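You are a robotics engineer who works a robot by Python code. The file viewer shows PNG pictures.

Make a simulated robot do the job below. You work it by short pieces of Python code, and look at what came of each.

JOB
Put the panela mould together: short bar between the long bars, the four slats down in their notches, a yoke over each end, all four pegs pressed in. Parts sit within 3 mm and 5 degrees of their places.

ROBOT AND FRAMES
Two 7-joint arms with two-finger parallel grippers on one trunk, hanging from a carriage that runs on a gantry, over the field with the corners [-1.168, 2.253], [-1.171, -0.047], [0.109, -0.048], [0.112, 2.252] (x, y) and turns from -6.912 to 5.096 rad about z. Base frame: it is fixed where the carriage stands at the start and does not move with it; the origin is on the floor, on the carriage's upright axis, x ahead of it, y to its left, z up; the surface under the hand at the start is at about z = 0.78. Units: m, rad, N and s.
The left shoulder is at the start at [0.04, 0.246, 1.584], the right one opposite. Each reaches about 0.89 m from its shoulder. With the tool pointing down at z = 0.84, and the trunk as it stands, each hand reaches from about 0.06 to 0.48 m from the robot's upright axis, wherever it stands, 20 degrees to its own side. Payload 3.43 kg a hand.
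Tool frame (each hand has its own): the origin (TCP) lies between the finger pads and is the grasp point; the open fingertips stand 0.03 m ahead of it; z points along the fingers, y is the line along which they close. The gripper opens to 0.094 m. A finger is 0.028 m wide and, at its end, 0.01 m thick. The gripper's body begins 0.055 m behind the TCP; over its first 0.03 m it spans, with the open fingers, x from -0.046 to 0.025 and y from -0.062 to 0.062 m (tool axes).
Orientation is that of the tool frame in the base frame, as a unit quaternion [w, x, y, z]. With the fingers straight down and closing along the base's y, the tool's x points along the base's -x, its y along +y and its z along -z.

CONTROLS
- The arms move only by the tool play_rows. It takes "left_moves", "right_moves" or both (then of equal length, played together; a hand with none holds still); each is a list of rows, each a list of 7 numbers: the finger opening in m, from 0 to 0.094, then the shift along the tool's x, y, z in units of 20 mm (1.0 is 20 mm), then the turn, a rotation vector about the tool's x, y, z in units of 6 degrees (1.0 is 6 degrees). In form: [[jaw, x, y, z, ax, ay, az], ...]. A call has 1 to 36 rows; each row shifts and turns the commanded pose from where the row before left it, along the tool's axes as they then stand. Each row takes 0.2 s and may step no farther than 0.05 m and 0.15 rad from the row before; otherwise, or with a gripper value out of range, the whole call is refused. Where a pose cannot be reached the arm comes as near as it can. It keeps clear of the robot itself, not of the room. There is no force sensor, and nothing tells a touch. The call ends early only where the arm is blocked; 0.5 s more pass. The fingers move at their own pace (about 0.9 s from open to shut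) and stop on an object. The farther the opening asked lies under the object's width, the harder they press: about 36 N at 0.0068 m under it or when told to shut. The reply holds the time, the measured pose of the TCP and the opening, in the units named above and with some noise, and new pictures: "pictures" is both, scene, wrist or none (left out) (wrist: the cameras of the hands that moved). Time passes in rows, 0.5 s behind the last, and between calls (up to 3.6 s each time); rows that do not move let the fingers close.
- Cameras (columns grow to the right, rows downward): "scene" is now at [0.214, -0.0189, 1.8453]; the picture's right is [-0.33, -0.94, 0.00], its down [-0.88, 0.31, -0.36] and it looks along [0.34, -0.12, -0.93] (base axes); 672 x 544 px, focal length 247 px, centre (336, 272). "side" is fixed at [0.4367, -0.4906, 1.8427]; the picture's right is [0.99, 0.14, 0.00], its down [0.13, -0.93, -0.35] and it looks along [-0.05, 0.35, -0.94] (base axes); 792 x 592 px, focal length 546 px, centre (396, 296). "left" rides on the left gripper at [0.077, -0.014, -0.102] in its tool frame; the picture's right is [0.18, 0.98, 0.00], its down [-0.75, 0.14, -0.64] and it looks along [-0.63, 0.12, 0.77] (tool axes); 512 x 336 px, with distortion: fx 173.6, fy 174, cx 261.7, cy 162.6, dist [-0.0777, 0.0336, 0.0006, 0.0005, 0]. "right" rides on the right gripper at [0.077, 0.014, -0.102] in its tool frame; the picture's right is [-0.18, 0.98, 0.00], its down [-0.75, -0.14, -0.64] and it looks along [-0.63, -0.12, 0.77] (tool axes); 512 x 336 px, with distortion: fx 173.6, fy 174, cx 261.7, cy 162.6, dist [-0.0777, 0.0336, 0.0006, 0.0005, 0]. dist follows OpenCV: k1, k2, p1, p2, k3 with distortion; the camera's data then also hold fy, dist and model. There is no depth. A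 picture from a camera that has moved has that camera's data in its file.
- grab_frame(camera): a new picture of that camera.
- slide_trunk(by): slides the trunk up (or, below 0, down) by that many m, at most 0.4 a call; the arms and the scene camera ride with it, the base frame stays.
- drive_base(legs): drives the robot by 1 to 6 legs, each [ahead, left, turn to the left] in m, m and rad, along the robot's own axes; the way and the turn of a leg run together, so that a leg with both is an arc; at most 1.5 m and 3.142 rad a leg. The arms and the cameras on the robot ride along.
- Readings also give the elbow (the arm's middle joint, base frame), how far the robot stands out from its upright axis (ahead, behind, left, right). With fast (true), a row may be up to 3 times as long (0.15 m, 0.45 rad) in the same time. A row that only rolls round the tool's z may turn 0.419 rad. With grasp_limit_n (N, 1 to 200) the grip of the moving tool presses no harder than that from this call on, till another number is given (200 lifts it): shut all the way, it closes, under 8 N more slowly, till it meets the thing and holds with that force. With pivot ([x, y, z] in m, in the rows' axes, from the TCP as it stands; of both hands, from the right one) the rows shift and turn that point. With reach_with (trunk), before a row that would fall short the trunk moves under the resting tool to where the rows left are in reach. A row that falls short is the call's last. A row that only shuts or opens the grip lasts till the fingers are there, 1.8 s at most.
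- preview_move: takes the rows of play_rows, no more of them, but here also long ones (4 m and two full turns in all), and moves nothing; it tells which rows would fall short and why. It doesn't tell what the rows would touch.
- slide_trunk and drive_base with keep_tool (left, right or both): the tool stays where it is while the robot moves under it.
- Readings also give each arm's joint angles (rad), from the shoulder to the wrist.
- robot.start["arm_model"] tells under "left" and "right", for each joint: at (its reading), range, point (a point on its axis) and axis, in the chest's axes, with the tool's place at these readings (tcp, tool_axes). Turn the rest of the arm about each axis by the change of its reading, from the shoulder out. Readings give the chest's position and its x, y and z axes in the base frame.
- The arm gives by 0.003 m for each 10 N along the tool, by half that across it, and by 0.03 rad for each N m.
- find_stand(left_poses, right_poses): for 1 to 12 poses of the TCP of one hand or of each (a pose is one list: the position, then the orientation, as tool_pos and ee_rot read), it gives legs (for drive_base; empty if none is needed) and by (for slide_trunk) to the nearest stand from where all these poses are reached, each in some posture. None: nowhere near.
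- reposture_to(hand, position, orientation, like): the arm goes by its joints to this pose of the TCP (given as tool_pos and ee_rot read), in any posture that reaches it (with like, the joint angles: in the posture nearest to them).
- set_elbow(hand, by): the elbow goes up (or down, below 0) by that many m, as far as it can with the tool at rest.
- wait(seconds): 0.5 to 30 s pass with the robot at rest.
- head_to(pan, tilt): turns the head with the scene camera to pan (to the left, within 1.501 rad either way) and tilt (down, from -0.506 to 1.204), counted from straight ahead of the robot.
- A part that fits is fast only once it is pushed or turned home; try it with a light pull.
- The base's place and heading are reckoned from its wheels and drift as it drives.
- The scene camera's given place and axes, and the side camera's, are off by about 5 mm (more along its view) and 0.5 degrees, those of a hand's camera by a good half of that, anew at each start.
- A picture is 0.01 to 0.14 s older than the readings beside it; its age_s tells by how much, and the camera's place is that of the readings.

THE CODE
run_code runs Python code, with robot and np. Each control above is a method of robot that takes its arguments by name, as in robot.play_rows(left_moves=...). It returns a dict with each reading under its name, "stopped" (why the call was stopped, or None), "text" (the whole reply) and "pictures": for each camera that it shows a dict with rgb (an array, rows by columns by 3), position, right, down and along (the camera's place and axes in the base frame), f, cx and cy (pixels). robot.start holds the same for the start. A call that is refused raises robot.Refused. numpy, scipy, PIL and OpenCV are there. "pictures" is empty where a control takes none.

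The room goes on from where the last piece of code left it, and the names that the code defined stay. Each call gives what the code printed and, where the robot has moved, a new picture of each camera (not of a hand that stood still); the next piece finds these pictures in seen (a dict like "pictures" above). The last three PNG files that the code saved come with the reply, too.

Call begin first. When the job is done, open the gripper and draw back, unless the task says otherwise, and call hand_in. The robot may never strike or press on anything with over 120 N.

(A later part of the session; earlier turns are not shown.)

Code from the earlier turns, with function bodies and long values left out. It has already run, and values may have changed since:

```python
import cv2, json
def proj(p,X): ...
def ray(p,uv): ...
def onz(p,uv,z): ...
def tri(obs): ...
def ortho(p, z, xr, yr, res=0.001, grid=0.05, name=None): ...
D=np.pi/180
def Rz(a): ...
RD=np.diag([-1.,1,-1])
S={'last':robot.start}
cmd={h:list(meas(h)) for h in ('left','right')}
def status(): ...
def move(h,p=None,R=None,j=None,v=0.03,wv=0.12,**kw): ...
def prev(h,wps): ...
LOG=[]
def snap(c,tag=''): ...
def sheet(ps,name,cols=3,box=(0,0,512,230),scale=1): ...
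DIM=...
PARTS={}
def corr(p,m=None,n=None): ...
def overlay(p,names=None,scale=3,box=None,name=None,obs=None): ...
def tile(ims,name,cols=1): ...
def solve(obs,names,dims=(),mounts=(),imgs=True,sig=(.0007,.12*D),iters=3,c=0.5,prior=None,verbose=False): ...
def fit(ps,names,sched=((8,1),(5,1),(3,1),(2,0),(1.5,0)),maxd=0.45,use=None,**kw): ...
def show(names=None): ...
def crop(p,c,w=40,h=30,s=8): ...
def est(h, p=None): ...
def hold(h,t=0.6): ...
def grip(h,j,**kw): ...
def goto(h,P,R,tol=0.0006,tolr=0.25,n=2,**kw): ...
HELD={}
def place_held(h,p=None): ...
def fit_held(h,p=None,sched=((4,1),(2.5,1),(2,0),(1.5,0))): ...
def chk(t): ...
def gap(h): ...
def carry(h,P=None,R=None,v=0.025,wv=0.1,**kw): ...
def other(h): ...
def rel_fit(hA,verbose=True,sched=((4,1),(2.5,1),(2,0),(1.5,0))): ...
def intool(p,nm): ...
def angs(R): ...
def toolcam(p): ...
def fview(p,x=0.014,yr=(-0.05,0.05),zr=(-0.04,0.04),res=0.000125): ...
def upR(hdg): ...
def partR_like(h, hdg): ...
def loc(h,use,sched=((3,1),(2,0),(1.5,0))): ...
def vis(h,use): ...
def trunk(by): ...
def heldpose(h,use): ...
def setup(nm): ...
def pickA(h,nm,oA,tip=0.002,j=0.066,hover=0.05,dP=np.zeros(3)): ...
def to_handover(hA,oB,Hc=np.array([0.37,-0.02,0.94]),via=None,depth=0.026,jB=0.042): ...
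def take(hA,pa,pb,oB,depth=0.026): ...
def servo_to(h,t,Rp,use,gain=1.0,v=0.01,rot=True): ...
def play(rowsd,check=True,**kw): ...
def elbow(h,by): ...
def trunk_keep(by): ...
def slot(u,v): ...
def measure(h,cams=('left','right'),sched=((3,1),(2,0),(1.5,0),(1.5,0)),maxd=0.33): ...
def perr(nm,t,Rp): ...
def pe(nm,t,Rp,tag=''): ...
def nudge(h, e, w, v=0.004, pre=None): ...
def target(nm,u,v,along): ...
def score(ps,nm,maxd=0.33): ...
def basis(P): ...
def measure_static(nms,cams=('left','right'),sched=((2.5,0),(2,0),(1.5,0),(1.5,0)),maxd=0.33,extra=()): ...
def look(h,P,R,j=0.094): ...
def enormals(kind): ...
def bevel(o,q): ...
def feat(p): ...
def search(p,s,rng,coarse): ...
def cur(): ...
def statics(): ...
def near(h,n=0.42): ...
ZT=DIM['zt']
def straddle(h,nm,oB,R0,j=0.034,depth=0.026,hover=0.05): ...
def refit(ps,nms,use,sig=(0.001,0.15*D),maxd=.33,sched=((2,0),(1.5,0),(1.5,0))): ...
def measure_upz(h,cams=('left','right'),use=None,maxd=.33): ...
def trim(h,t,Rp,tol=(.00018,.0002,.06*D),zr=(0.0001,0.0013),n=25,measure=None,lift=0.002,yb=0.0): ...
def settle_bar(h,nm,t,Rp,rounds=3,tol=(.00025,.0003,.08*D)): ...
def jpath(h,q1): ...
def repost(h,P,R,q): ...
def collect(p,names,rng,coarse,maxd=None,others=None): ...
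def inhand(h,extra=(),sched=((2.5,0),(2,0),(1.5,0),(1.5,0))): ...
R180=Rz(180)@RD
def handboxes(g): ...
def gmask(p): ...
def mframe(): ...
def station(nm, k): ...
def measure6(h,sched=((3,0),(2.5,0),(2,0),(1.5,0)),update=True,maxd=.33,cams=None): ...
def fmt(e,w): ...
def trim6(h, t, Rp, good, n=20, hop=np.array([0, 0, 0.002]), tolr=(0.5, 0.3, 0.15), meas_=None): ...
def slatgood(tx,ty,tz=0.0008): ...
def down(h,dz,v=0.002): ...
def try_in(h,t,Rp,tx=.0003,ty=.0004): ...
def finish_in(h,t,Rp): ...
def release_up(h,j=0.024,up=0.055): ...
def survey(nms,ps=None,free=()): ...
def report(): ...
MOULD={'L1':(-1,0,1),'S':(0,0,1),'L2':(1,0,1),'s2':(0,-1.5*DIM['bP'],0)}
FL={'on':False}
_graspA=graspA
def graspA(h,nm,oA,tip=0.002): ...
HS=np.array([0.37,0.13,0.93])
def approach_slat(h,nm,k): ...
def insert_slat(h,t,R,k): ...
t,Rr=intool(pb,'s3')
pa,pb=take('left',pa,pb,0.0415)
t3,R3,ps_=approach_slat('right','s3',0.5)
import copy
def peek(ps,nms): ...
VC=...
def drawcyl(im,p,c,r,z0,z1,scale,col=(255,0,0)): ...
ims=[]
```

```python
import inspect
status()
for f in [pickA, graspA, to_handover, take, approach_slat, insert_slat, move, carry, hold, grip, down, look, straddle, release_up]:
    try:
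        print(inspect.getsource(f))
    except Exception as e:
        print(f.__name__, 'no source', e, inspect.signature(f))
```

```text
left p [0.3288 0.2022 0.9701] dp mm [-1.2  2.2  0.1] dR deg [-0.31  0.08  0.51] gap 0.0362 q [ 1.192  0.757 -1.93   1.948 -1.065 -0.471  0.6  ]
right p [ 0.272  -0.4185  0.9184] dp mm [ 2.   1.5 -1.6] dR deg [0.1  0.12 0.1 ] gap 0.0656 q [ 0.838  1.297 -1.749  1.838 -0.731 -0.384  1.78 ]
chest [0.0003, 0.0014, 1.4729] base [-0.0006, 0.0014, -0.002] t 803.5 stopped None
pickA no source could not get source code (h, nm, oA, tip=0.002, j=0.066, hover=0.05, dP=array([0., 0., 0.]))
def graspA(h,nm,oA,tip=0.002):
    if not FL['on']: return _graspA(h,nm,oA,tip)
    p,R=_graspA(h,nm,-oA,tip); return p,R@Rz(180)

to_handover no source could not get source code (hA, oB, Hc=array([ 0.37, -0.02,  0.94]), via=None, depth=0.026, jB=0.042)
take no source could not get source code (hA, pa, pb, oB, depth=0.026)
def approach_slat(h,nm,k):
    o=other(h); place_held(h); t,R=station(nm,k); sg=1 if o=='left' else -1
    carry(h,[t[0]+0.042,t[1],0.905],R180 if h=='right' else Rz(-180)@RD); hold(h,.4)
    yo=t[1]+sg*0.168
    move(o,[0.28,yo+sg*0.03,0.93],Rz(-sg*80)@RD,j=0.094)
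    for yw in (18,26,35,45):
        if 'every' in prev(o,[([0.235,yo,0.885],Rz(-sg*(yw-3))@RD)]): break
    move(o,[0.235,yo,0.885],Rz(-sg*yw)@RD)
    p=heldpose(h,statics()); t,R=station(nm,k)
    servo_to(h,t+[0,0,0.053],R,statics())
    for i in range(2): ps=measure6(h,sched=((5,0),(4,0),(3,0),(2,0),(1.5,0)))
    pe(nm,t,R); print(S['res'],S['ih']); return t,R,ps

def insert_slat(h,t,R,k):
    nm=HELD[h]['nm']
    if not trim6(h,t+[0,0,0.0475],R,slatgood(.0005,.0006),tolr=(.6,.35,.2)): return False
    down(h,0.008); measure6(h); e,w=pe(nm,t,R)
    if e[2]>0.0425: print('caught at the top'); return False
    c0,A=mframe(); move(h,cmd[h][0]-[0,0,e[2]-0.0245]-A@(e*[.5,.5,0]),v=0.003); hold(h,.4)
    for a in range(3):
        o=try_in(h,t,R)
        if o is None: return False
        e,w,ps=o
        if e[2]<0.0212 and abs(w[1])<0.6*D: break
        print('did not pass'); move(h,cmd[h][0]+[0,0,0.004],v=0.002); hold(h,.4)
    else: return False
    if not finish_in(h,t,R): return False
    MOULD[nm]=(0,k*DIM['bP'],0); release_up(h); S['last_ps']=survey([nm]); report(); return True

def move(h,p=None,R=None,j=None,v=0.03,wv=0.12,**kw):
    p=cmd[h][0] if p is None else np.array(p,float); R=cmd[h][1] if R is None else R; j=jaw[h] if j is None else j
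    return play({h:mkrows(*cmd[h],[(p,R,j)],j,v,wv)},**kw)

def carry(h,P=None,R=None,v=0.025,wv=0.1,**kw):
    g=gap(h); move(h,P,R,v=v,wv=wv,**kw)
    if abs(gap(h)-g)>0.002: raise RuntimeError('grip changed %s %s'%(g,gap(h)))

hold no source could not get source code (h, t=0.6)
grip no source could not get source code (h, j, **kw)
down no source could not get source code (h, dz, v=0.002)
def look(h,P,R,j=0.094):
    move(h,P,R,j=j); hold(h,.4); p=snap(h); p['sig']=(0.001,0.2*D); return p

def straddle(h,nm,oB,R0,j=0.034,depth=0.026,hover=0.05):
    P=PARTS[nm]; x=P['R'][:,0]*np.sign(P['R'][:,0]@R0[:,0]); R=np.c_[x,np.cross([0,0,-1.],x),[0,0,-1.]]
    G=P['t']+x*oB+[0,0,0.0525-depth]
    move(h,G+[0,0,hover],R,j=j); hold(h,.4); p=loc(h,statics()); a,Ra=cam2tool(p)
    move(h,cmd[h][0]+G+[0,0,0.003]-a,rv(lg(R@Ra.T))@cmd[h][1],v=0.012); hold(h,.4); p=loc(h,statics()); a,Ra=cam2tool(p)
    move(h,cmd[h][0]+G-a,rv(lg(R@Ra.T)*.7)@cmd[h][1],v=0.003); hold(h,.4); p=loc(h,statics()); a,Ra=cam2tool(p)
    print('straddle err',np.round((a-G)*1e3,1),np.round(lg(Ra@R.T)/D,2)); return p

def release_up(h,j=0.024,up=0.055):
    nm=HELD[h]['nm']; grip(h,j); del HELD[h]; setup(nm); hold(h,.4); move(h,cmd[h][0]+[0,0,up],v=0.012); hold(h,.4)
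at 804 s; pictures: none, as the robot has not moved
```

```python
import dis
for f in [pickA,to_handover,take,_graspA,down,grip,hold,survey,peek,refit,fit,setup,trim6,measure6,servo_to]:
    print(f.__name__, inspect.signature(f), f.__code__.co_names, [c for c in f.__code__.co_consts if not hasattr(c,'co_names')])
print(FL, PARTS['s4'])
p,R=graspA('right','s4',-0.058,0.0008); print(p, np.round(R,3))
print(prev('right',[(p+[0,0.04,0.12],R),(p+[0,0,0.06],R),(p,R)]))
for k in PARTS: print(k, np.round(PARTS[k]['t'],4), PARTS[k].get('mode'))
```

```text
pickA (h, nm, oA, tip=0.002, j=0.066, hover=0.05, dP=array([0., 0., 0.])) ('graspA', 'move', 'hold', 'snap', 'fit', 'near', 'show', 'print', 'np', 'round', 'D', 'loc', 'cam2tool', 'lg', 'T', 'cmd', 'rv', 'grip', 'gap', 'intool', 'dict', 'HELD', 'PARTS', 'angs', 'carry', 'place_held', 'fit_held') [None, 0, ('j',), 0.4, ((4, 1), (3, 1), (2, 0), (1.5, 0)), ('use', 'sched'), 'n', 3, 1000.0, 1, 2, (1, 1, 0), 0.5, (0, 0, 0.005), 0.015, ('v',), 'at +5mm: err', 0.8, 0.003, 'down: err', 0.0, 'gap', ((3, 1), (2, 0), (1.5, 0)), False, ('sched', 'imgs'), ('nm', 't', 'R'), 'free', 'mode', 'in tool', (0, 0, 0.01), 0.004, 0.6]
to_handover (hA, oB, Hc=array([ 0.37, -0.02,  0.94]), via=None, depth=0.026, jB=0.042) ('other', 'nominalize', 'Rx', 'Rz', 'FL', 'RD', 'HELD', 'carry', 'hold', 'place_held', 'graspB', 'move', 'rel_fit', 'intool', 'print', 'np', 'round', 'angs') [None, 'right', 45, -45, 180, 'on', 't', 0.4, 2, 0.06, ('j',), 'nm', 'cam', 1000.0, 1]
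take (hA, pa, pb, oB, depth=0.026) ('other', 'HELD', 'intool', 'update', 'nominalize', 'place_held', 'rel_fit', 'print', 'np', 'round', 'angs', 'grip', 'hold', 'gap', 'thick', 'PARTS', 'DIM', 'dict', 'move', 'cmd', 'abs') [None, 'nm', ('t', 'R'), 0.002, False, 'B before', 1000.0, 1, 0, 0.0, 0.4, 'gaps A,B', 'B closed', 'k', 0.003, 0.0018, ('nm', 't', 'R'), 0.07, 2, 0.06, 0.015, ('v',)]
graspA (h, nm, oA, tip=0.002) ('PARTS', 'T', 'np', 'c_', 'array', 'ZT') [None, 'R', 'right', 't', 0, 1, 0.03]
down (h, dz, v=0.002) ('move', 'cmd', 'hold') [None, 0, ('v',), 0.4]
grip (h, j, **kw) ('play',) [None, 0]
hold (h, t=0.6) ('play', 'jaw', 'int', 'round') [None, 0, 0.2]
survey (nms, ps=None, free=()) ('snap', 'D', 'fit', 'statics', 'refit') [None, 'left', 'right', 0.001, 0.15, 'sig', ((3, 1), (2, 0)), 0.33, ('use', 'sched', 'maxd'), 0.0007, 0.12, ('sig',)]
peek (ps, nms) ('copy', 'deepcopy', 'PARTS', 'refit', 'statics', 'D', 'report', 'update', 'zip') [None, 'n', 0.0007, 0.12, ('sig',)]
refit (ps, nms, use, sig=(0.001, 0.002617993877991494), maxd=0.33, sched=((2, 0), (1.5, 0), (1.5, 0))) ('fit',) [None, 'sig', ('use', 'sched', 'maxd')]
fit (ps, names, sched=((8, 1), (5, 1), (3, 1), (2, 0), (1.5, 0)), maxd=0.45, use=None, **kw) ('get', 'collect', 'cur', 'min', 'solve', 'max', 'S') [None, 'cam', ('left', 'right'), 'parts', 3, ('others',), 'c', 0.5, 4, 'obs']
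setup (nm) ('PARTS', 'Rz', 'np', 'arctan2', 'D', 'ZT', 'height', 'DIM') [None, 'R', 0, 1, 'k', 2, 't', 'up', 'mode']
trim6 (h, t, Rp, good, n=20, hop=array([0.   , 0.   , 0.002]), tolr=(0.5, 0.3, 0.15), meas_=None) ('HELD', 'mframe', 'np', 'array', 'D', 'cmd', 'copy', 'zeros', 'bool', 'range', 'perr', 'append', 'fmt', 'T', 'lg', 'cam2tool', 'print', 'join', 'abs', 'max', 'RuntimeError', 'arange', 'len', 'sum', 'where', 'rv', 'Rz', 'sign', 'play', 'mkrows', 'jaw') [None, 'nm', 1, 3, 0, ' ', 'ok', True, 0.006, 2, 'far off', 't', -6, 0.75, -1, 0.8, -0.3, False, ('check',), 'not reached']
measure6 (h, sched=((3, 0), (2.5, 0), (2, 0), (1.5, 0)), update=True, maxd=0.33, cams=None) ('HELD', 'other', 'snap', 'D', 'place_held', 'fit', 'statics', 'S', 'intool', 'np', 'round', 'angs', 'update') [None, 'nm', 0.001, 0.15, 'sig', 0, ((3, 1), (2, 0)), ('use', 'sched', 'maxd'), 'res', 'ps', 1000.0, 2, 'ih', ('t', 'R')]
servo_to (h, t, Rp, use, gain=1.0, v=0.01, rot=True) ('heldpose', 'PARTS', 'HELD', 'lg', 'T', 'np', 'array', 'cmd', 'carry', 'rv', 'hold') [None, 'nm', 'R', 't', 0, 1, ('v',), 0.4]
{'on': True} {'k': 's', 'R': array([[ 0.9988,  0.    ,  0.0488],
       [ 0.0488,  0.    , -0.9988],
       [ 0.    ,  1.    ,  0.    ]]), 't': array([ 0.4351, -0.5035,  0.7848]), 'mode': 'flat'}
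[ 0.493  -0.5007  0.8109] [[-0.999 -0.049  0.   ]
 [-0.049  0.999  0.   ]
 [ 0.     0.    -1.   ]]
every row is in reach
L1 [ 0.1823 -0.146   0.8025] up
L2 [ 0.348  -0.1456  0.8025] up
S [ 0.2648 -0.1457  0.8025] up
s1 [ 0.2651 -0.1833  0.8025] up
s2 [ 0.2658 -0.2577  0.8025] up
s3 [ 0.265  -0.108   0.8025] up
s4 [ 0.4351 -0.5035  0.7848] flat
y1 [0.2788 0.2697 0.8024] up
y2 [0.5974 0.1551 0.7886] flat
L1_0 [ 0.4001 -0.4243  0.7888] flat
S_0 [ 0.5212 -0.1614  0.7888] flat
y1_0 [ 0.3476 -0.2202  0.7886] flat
at 804 s; pictures: scene, side
```

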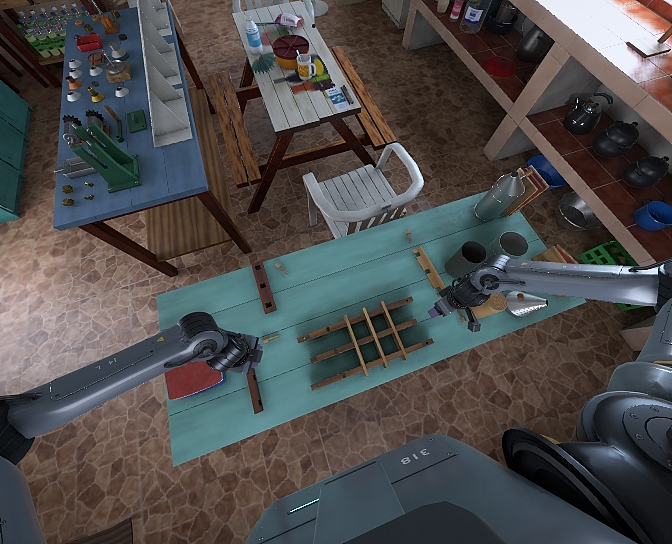

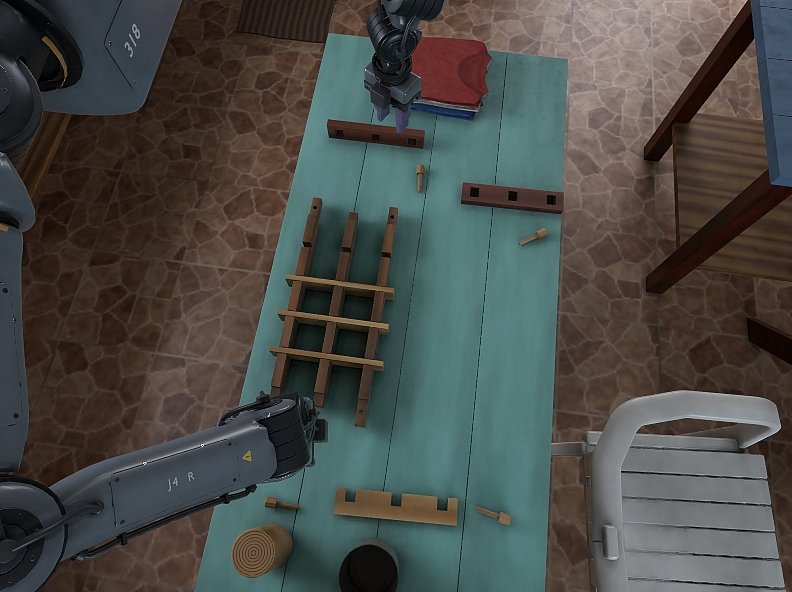

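```python
p,R=graspA('right','s4',-0.058,0.0008)
move('right',[0.40,-0.42,0.95],R,j=0.066)
move('right',p+[0,0.0,0.10],R); hold('right',.4)
status()
```

```text
left p [0.3288 0.2021 0.9698] dp mm [-1.2  2.1 -0.2] dR deg [-0.31  0.08  0.51] gap 0.0362 q [ 1.196  0.759 -1.929  1.953 -1.07  -0.471  0.606]
right p [ 0.4944 -0.4991  0.9079] dp mm [ 1.4  1.6 -3. ] dR deg [-0.    0.   -0.05] gap 0.0656 q [ 1.042  0.794 -1.686  0.808 -0.958  0.059  1.576]
chest [0.0005, 0.0, 1.4704] base [-0.0006, 0.0014, -0.002] t 806.9 stopped None
at 807 s; pictures: scene, right, side
```

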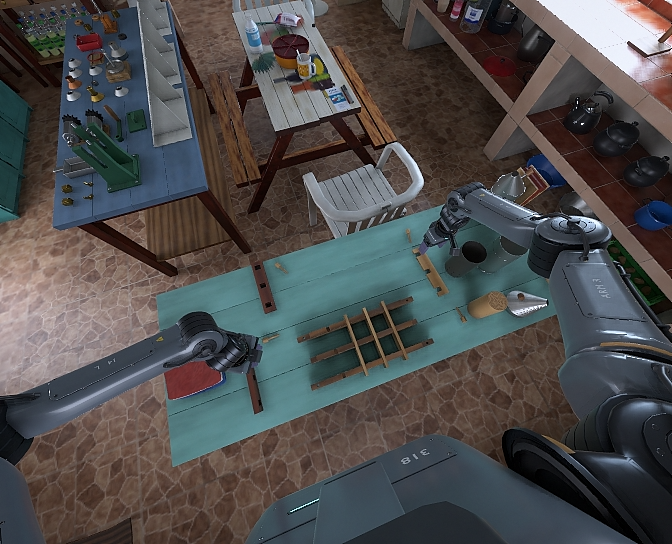

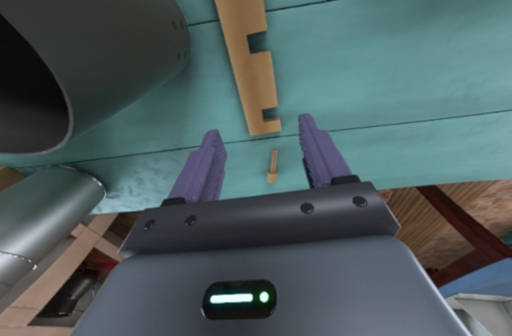

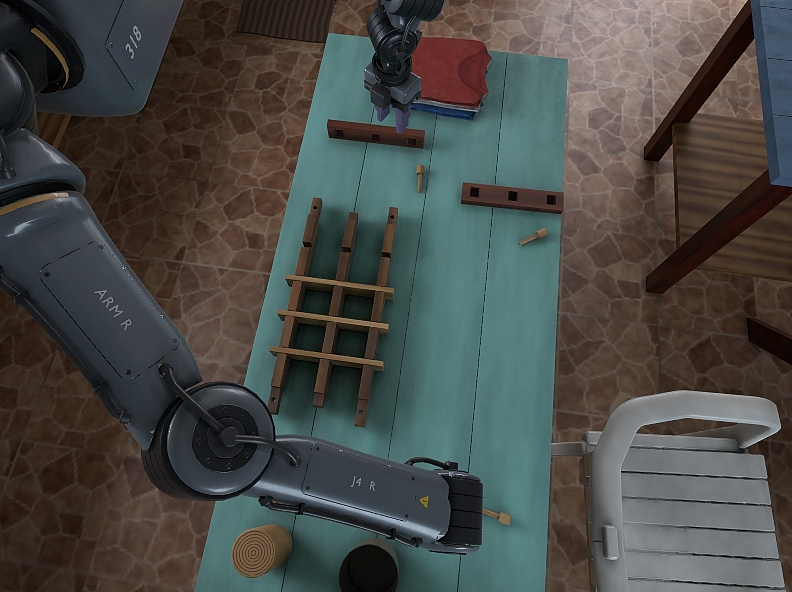

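```python
trunk_keep(-0.07); status()
pickA('right','s4',-0.058,tip=0.0008,hover=0.05)
status()
```

```text
trunk [-0.001, -0.0005, 1.4026] None []
left p [0.3287 0.2021 0.9701] dp mm [-1.3  2.1  0.1] dR deg [-0.31  0.08  0.51] gap 0.0362 q [ 1.319  0.806 -1.874  2.117 -1.229 -0.394  0.754]
right p [ 0.4948 -0.4991  0.9076] dp mm [ 1.8  1.6 -3.3] dR deg [-0.    0.   -0.05] gap 0.0656 q [ 1.171  0.939 -1.693  1.061 -1.068  0.007  1.66 ]
chest [-0.001, -0.0005, 1.4026] base [-0.0006, 0.0014, -0.002] t 808.7 stopped None
s4 flat t [ 434.4 -502.2  784.8] X hdg 3.02 Xz 0.00 Yz 90.00 Zz 0.00
n [-0.   0.   0.4] [ 0.02 -0.05  0.  ]
at +5mm: err [ 1.5  3.8 -4.7] [ 0.45  0.38 -0.25]
down: err [1.3 0.2 0.6] [0.08 0.07 0.1 ]
gap 0.0437
in tool [59.4 -0.2 26.7] [-0.46  0.07  0.15]
held s4 (258, np.float64(0.12981830505853081)) t [59.4 -0.2 26.6] change [ 0.   0.  -0.1] rot change [ 1.25 -0.05 -0.02]
left p [0.3285 0.2022 0.9697] dp mm [-1.5  2.2 -0.3] dR deg [-0.31  0.08  0.51] gap 0.0362 q [ 1.318  0.806 -1.874  2.117 -1.229 -0.396  0.752]
right p [ 0.4923 -0.5013  0.8229] dp mm [ 1.5  1.6 -2.7] dR deg [-0.1   0.06 -0.01] gap 0.0437 q [ 1.012  0.759 -1.705  0.749 -0.916  0.08   1.562]
chest [-0.001, -0.0005, 1.4025] base [-0.0006, 0.0014, -0.002] t 816.4 stopped None
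at 816 s; pictures: scene, right, side
```

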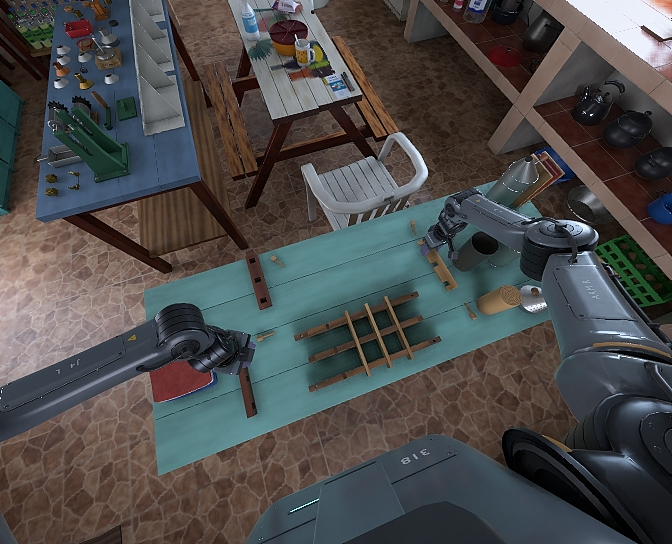

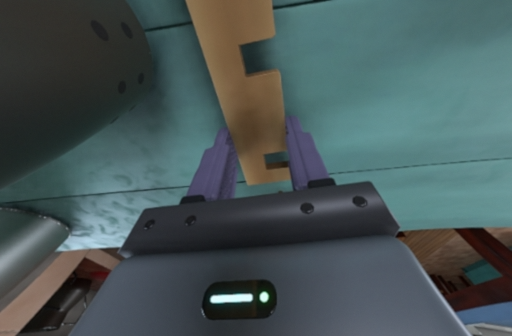

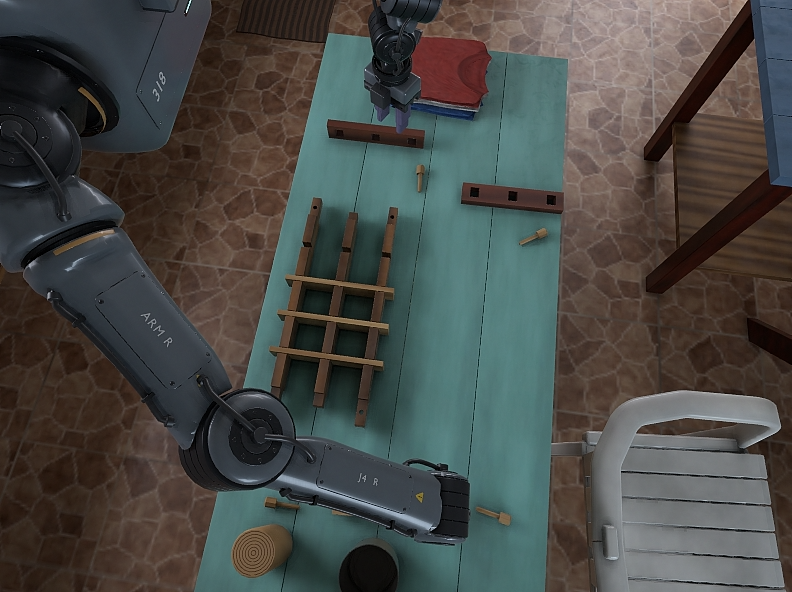

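```python
R=cmd['right'][1]
carry('right',cmd['right'][0]+[0,0.03,0.06],v=0.015)
carry('right',[0.44,-0.27,0.95],Rz(10)@RD)
trunk_keep(0.05)
carry('right',[0.38,-0.2,0.96],Rz(90)@RD)
carry('right',[0.33,-0.12,0.96],Rz(170)@RD)
status()
```

```text
trunk [-0.0013, -0.0004, 1.4512] None []
left p [0.328  0.2014 0.9693] dp mm [-2.   1.4 -0.7] dR deg [-0.31  0.08  0.51] gap 0.0362 q [ 1.23   0.775 -1.915  2.004 -1.117 -0.456  0.649]
right p [ 0.3354 -0.1175  0.9568] dp mm [ 5.4  2.5 -3.2] dR deg [-0.22  0.13 -0.1 ] gap 0.0437 q [ 1.323  0.452 -2.058  1.887 -1.063 -0.387 -0.005]
chest [-0.0008, 0.0005, 1.4521] base [-0.0006, 0.0014, -0.002] t 827.8 stopped None
at 828 s; pictures: scene, right, side
```

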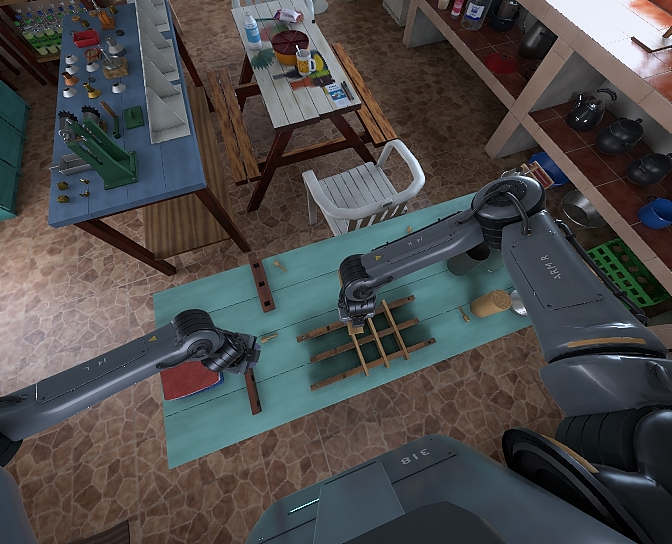

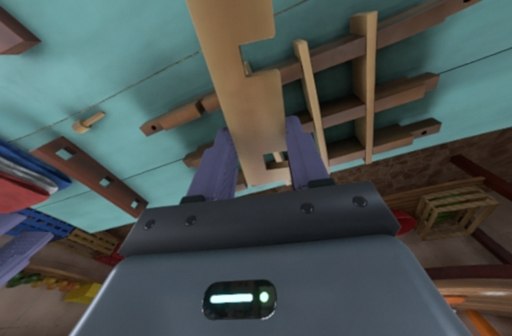

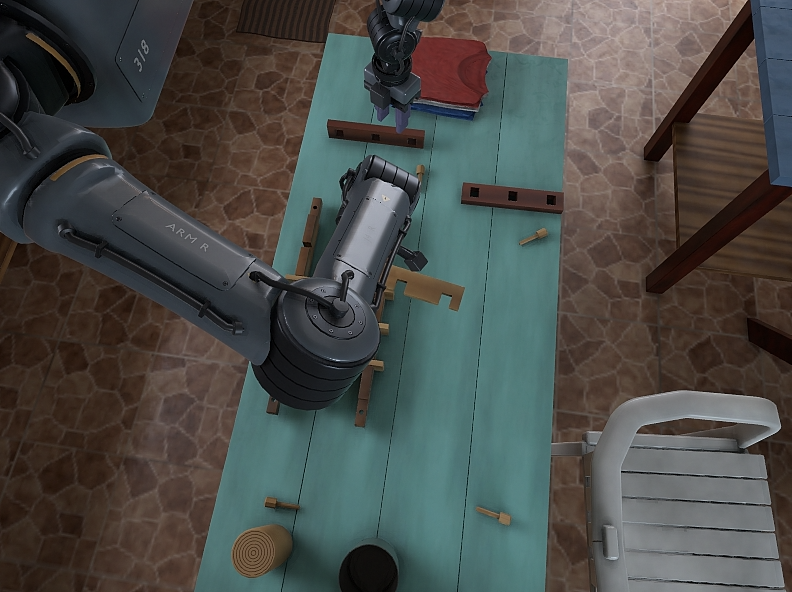

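```python
move('left',[0.40,0.25,1.0],Rz(-170)@RD,j=0.036)
pa,pb=to_handover('right',0.0415,Hc=np.array([0.39,0.05,0.94]),jB=0.036)
status()
```

```text
two-view (388, np.float64(0.21585328195143355)) n [ 0.   0.2 -0.1] [-0.  -0.2  0.1]
right [59.2 -0.2 26.7] [ 0.46 -0.    0.01]
left [-41.2   0.7  88.3] [ 0.81 -0.36 -0.2 ]
left p [0.4361 0.1152 0.9976] dp mm [-1.1  2.6  0.4] dR deg [-0.43 -0.18  0.42] gap 0.0362 q [ 1.157  0.84  -1.834  1.677 -0.471  0.255 -0.808]
right p [0.3378 0.0342 0.9557] dp mm [ 7.2  3.1 -3. ] dR deg [-0.08 -0.02 -0.26] gap 0.0437 q [ 1.072  0.541 -1.984  1.775 -0.26  -0.127 -0.66 ]
chest [0.0001, -0.0005, 1.4512] base [-0.0006, 0.0014, -0.002] t 834.8 stopped None
at 835 s; pictures: scene, right, left, side
```

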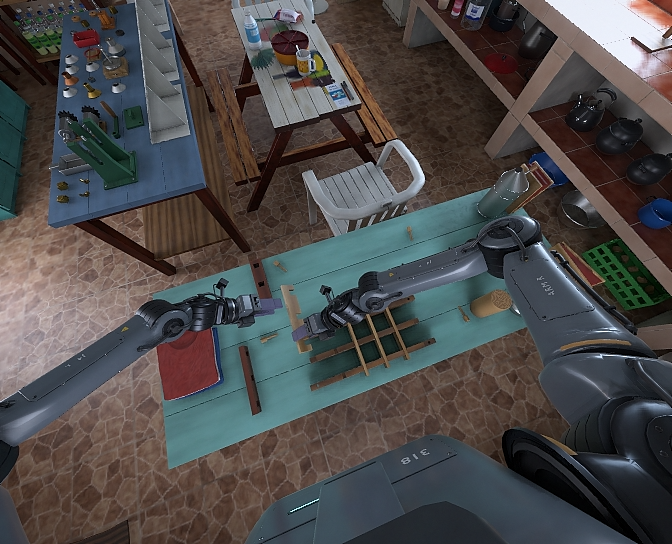

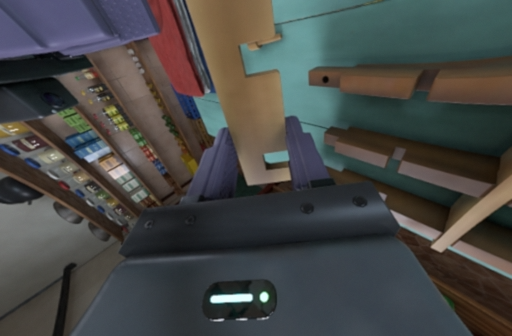

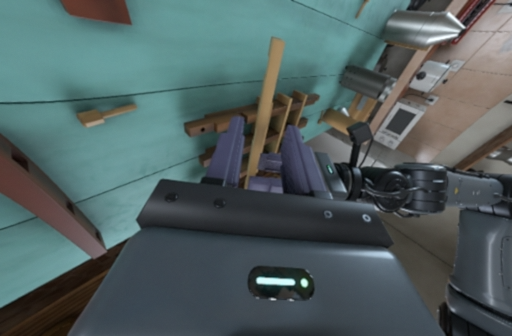

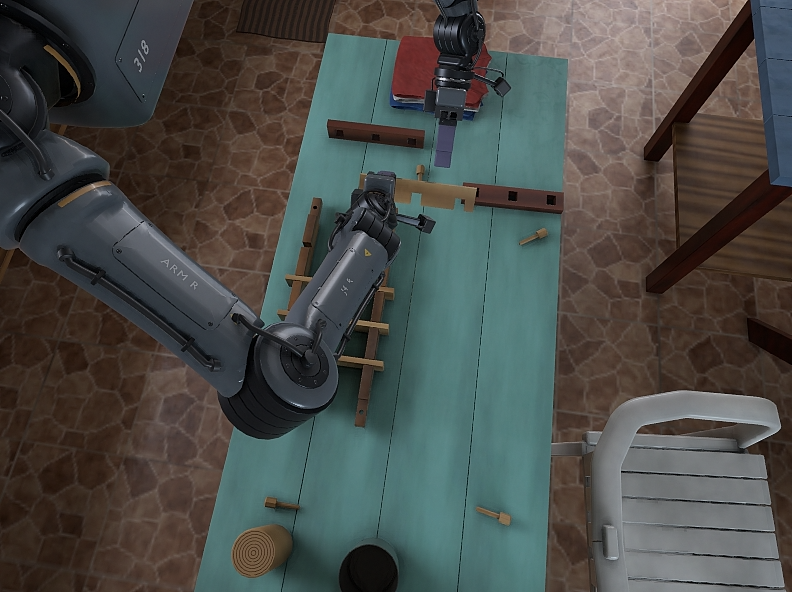

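```python
take('right',pa,pb,0.0415)
status(); print(HELD)
```

```text
B before [-42.   -1.2  27.8] [-0.06 -0.17  0.39]
gaps A,B 0.0437 0.0093
B closed [-42.1  -0.2  28.3] [ 0.3  -0.12  0.14]
left p [0.4383 0.0724 0.9552] dp mm [1.  3.  1.6] dR deg [-0.02 -0.19  0.7 ] gap 0.0093 q [ 1.08   0.691 -1.834  1.552 -0.429  0.213 -0.81 ]
right p [ 0.3343 -0.0087  0.9971] dp mm [ 3.7  2.7 -4. ] dR deg [ 0.03  0.3  -0.12] gap 0.0699 q [ 1.148  0.7   -1.976  1.939 -0.314 -0.115 -0.651]
chest [0.0001, -0.0004, 1.4512] base [-0.0006, 0.0014, -0.002] t 841.5 stopped None
{'left': {'nm': 's4', 't': array([-0.0421, -0.0002,  0.0283]), 'R': array([[-1.    , -0.0024,  0.0021],
       [-0.0024,  1.    ,  0.0053],
       [-0.0021,  0.0053, -1.    ]])}}
at 841 s; pictures: scene, right, left, side
```

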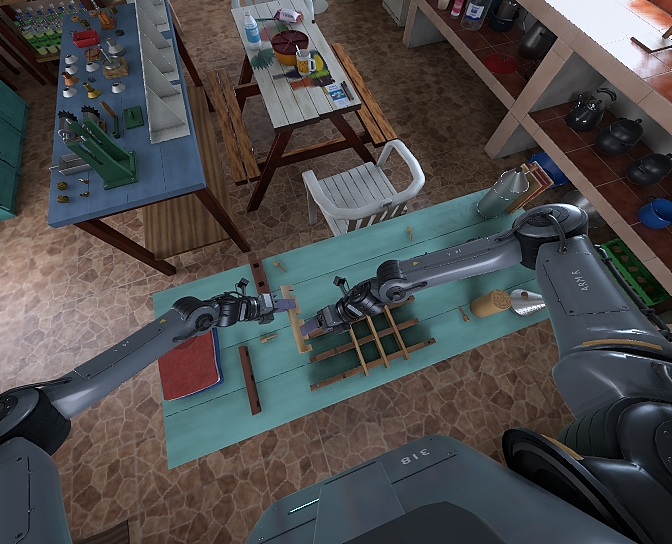

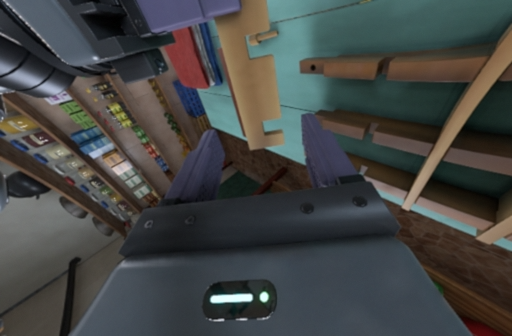

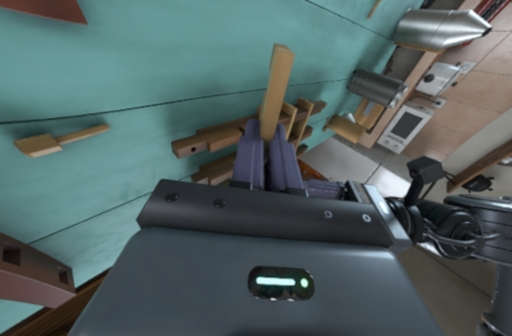

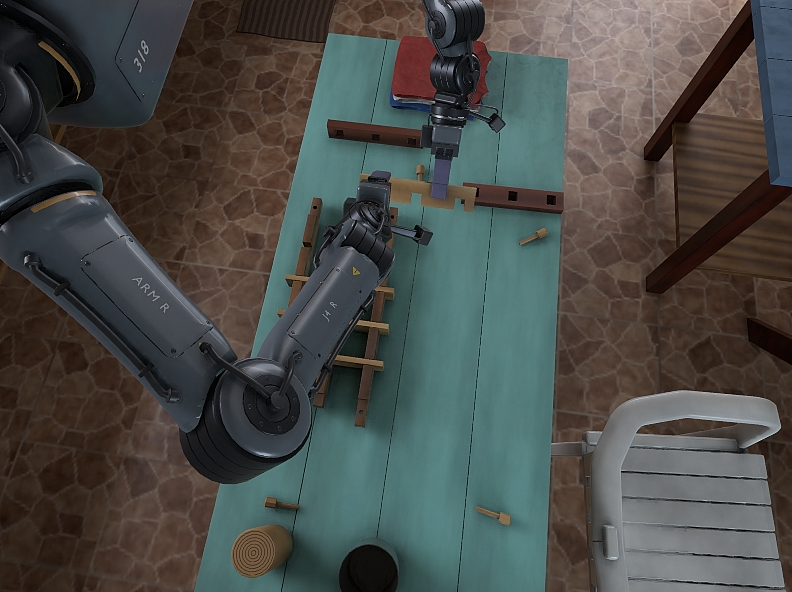

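```python
move('right',[0.32,-0.28,1.0],Rz(150)@RD)
move('right',[0.30,-0.28,0.98],Rz(90)@RD)
carry('left',[0.38,0.05,0.94],Rz(-180)@RD)
t,R,ps=approach_slat('left','s4',1.5)
status()
```

```text
s4 err mm [ 0.96 -0.99 54.43] deg [0.1  0.13 0.48]
(3195, np.float64(0.2397626983127569)) (array([-42.17,   0.22,  26.94]), array([ 0.31, -0.04, -0.33]))
left p [ 0.3069 -0.0339  0.8837] dp mm [1.6 1.7 0.3] dR deg [-0.05  0.01  0.45] gap 0.0091 q [ 1.082  0.012 -2.005  1.449 -1.072 -0.435 -0.131]
right p [ 0.2388 -0.1973  0.8804] dp mm [ 3.8  4.3 -4.6] dR deg [-0.05  0.34 -0.28] gap 0.0941 q [ 0.899  0.782 -1.902  1.95  -0.92  -0.714  2.267]
chest [-0.0003, -0.001, 1.4523] base [-0.0006, 0.0014, -0.002] t 854.5 stopped None
at 855 s; pictures: scene, right, left, side
```

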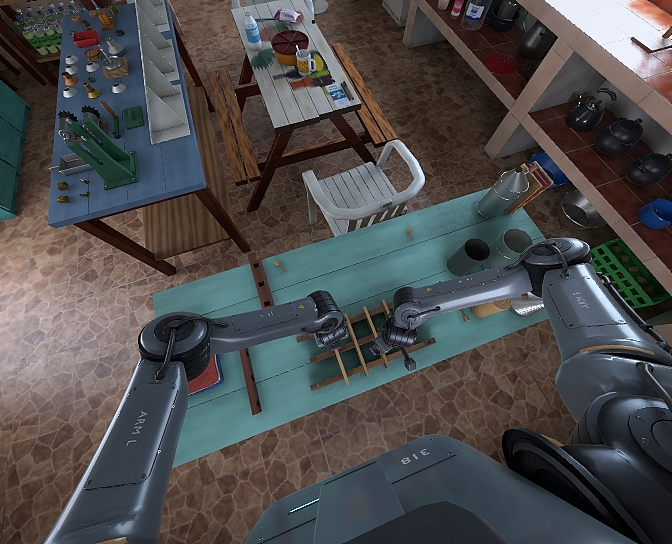

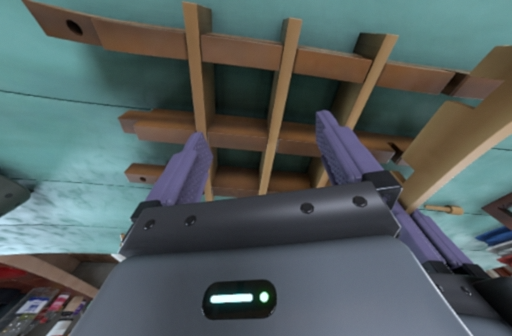

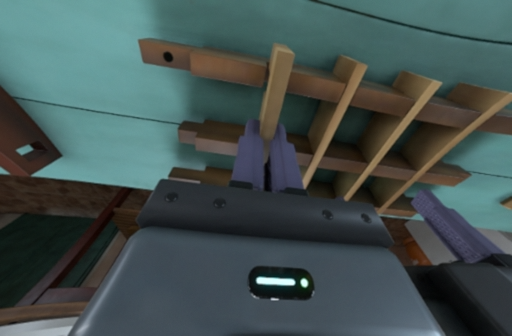

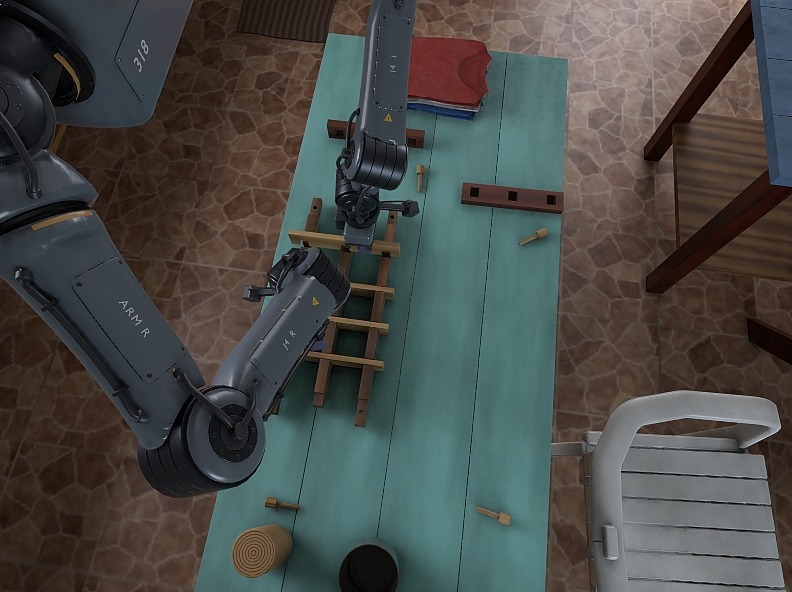

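```python
down('left',0.0045,v=0.003)
ok=insert_slat('left',t,R,1.5); print(ok); status()
```

```text
(0.81 -1.73 2.99|0.08 0.10 0.44) (-0.34 0.26 -0.33|0.12 0.01 0.50) (0.45 1.02 0.15|0.09 -0.06 -0.37) (0.31 0.62 -0.42|0.08 -0.12 0.15) (-0.05 0.18 0.55|0.09 -0.15 0.66) (0.14 -0.65 0.58|0.08 -0.22 0.13) (-0.85 0.36 -0.59|0.08 -0.21 0.14) (0.65 -0.35 -0.13|0.09 -0.27 0.63) (0.48 -0.44 0.40|0.05 -0.29 0.10) (-0.45 -0.07 -0.48|0.11 -0.28 0.17) ok
 s4 err mm [ 0.07  0.03 39.71] deg [ 0.11 -0.26  0.13]
(0.09 -0.52 0.93|0.34 -0.17 0.29) (0.22 -0.41 -0.73|0.36 -0.16 0.32) (0.40 0.08 0.19|0.35 -0.20 -0.21) (0.13 -0.06 -0.35|0.36 -0.24 0.31) (-0.26 -0.79 0.23|0.34 -0.25 -0.18) (0.28 -0.05 0.42|0.48 0.18 0.28) (-0.71 -0.51 0.49|0.52 0.15 -0.11) (0.17 1.08 -0.27|0.45 0.04 -0.05) (-0.68 0.54 -0.80|0.41 -0.02 0.11) (0.05 0.20 0.74|0.37 0.02 0.13) (0.56 0.41 -0.27|0.40 -0.05 0.08) (0.79 0.40 -0.47|0.36 0.01 0.12) (-0.18 -0.26 0.24|0.39 -0.01 0.13) (0.11 0.01 0.09|0.37 -0.06 0.05) ok
after 4 mm s4 err mm [-0.11 -0.18 20.45] deg [0.4  0.   0.11]
(array([-42.07,   0.62,  26.98]), array([ 0.63, -0.04, -0.56]))
(-0.36 0.04 14.62|0.40 -0.09 0.10) (-0.29 0.47 9.98|0.34 -0.07 -0.02) (-0.25 -0.08 4.12|0.38 -0.09 -0.06) (-0.28 0.09 0.27|0.21 -0.05 -0.18) (array([-42.03,   0.26,  27.26]), array([ 0.4 ,  0.17, -0.33]))
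mould [ 265.  -145.8  802.5] 0.19 
  L1 (0.21 0.08 0.00|0.00 0.00 0.02)
  L2 (0.01 -0.14 0.00|0.00 0.00 -0.03)
  S (-0.22 0.06 0.00|0.00 0.00 0.01)
  s1 (-0.00 -0.09 -0.06|0.00 0.00 0.04)
  s2 (0.36 0.29 -0.06|0.00 0.00 -0.01)
  s3 (0.10 0.35 -0.06|0.00 0.00 -0.06)
  s4 (-0.21 0.13 -0.06|0.00 0.00 -0.07)
True
left p [ 0.3056 -0.0339  0.8836] dp mm [1.4 0.5 0.4] dR deg [-0.05 -0.1   0.67] gap 0.0243 q [ 1.08   0.014 -2.005  1.452 -1.072 -0.44  -0.131]
right p [ 0.2396 -0.1993  0.881 ] dp mm [ 4.6  2.3 -4. ] dR deg [-0.05  0.34 -0.28] gap 0.0941 q [ 0.899  0.782 -1.902  1.95  -0.92  -0.714  2.267]
chest [0.0005, 0.0006, 1.4511] base [-0.0006, 0.0014, -0.002] t 898.7 stopped None
at 899 s; pictures: scene, left, side
```

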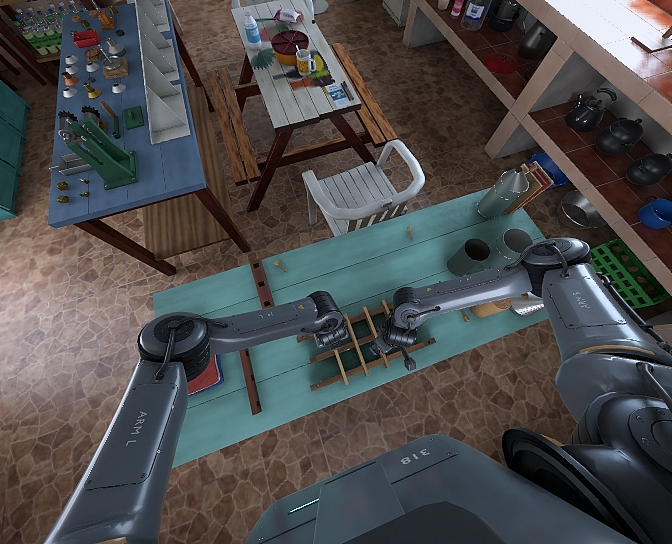

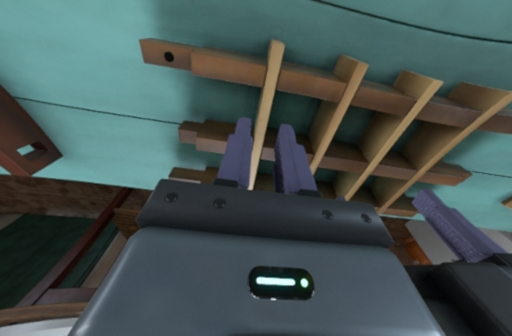

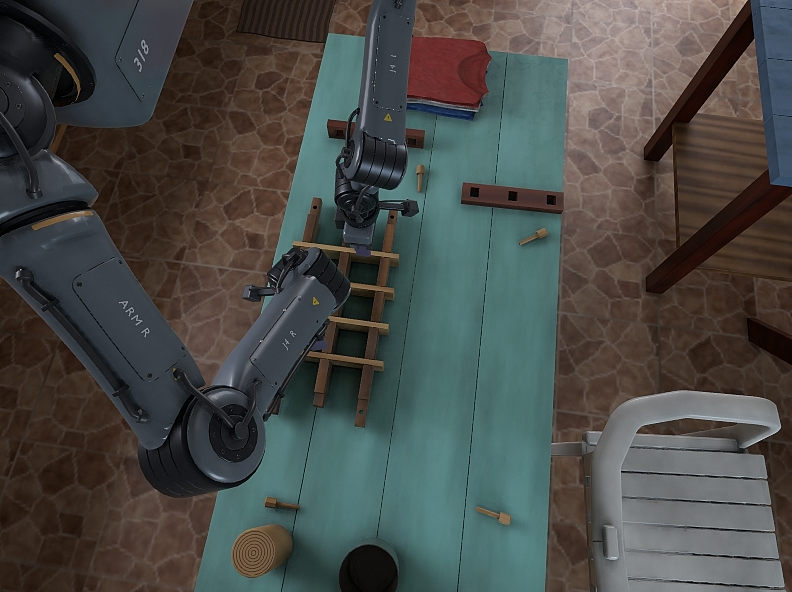

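```python
print(statics())
move('left',[0.31,0.0,0.92])
p=look('left',[0.32,0.25,0.90],Rz(-180)@RD,j=0.05)
p['sig']=(0.001,0.2*D)
fit([p],['y1'],use=statics(),sched=((4,1),(3,1),(2,0),(1.5,0))); show('y1'); print(np.round(p['n'],4))
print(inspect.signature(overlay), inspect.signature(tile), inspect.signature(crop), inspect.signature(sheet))
print(DIM)
```

```text
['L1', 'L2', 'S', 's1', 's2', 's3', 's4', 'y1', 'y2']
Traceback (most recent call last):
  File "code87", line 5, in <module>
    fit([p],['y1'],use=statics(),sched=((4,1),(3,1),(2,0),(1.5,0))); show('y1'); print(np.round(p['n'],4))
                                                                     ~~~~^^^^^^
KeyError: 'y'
at 902 s; pictures: scene, left, side
```

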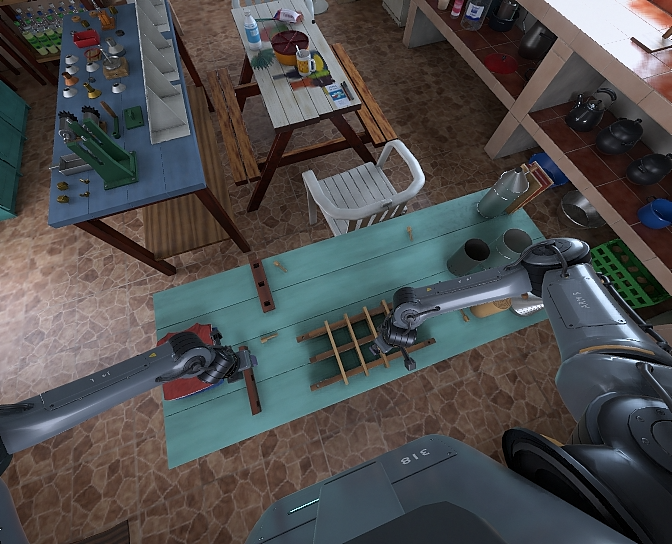

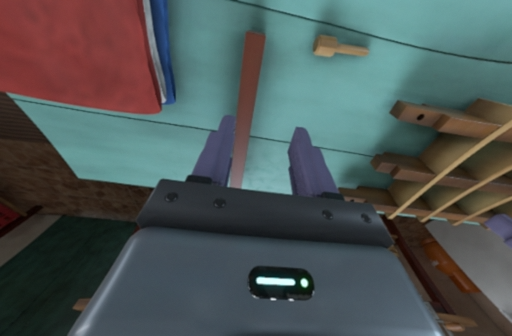

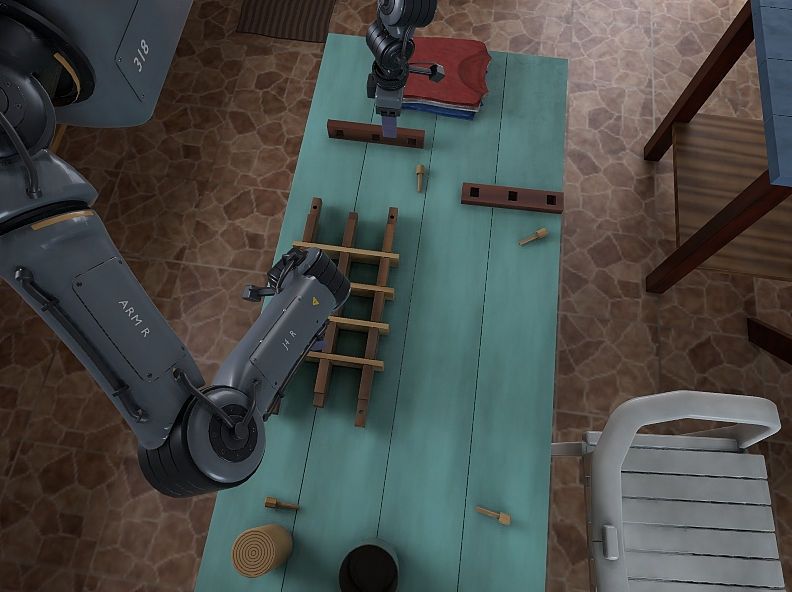

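```python
show(['y1']); print(np.round(p['n'],4))
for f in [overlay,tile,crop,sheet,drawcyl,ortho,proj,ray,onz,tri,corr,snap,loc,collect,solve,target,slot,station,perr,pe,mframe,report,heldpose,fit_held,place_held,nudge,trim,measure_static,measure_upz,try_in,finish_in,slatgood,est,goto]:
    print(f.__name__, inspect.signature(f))
print({k:round(v*1e3,2) for k,v in DIM.items()})
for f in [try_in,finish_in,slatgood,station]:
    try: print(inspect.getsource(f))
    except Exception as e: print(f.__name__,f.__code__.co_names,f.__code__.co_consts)
print(p.keys(), MOULD)
```

```text
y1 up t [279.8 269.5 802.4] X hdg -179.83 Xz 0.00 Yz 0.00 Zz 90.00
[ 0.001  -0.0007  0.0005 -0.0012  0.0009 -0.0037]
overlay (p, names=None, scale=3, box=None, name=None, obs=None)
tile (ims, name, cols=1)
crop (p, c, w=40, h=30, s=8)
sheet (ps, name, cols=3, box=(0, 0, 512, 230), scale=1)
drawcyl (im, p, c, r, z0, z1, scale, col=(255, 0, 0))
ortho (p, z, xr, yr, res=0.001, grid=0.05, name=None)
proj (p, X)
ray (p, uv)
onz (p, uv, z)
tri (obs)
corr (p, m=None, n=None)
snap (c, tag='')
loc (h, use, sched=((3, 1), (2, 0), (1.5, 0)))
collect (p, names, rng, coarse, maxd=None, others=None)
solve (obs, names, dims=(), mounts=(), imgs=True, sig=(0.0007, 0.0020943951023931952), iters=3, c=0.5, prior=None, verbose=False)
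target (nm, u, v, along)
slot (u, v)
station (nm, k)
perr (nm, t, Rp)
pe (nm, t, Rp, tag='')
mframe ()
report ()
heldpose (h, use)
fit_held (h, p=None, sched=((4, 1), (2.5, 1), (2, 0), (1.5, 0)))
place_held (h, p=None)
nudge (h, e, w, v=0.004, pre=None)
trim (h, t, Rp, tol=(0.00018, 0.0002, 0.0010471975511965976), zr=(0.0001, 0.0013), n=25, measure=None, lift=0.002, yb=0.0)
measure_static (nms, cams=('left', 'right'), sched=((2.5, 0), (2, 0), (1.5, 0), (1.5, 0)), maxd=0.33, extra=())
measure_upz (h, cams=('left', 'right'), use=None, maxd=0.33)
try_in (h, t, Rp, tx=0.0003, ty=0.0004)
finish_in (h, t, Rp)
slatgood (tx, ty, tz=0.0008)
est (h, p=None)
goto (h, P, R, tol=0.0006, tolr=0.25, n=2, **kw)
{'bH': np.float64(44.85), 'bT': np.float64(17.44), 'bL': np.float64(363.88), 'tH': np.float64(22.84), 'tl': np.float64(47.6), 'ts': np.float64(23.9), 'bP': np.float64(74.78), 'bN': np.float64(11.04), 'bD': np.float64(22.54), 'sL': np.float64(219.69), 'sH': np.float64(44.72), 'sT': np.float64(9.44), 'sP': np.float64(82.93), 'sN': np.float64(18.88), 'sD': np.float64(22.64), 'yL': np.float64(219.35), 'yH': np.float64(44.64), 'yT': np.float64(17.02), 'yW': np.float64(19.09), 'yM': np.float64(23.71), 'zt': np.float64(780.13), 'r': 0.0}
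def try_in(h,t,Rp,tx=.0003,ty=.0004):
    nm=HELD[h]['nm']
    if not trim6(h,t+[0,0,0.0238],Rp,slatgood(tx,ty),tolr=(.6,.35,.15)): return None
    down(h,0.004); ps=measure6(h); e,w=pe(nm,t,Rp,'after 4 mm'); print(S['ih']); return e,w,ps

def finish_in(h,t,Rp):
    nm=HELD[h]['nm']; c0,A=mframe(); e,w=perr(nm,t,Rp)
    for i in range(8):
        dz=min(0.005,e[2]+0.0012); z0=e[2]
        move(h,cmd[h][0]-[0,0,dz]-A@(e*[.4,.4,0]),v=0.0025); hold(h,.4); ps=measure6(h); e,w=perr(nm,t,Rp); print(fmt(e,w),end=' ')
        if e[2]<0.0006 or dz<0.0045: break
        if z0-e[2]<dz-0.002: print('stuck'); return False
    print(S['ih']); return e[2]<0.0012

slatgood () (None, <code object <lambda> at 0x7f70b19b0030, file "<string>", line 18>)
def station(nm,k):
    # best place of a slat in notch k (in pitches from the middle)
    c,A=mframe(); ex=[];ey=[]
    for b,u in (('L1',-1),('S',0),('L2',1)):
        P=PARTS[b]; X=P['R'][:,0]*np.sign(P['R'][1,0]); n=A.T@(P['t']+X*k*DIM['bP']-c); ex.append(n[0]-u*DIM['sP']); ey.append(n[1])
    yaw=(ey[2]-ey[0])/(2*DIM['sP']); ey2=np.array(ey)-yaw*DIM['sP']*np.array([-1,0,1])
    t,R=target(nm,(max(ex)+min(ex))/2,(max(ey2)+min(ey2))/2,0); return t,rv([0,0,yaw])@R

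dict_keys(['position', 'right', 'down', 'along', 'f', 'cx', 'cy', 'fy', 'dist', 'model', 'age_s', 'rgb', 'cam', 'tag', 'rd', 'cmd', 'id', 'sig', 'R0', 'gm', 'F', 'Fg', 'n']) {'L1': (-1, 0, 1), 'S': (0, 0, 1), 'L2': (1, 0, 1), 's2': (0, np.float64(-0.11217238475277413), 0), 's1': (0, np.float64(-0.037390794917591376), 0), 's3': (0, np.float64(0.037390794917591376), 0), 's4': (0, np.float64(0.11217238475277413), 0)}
at 902 s; pictures: none, as the robot has not moved
```

```python
p=straddle('left','y1',0.0415,Rz(-180)@RD,j=0.036,hover=0.04)
grip('left',0.0); hold('left',.4); print('gap',gap('left'))
p=snap('left'); p['sig']=(0.001,0.2*D)
fit([p],['y1'],use=statics(),sched=((3,1),(2,0),(1.5,0))); show(['y1'])
t_,R_=intool(p,'y1'); print(np.round(t_*1e3,1),angs(R_))
status()
```

```text
straddle err [ 0.   0.4 -0.2] [-0.39 -0.02 -0.06]
gap 0.0174
y1 up t [280.5 269.6 802.4] X hdg -179.98 Xz 0.00 Yz 0.00 Zz 90.00
[-41.    0.5  27.5] [-0.24 -0.25 -0.02]
left p [0.3199 0.271  0.8304] dp mm [-0.9  1.9  0.2] dR deg [ 0.   -0.33  0.55] gap 0.0174 q [ 1.077  0.749 -2.152  1.644 -0.658 -0.417 -0.761]
right p [ 0.2396 -0.1993  0.881 ] dp mm [ 4.6  2.3 -4. ] dR deg [-0.05  0.34 -0.28] gap 0.0941 q [ 0.899  0.782 -1.901  1.953 -0.922 -0.714  2.269]
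chest [0.0004, -0.0006, 1.45] base [-0.0006, 0.0014, -0.002] t 907.9 stopped None
at 908 s; pictures: scene, left, side
```

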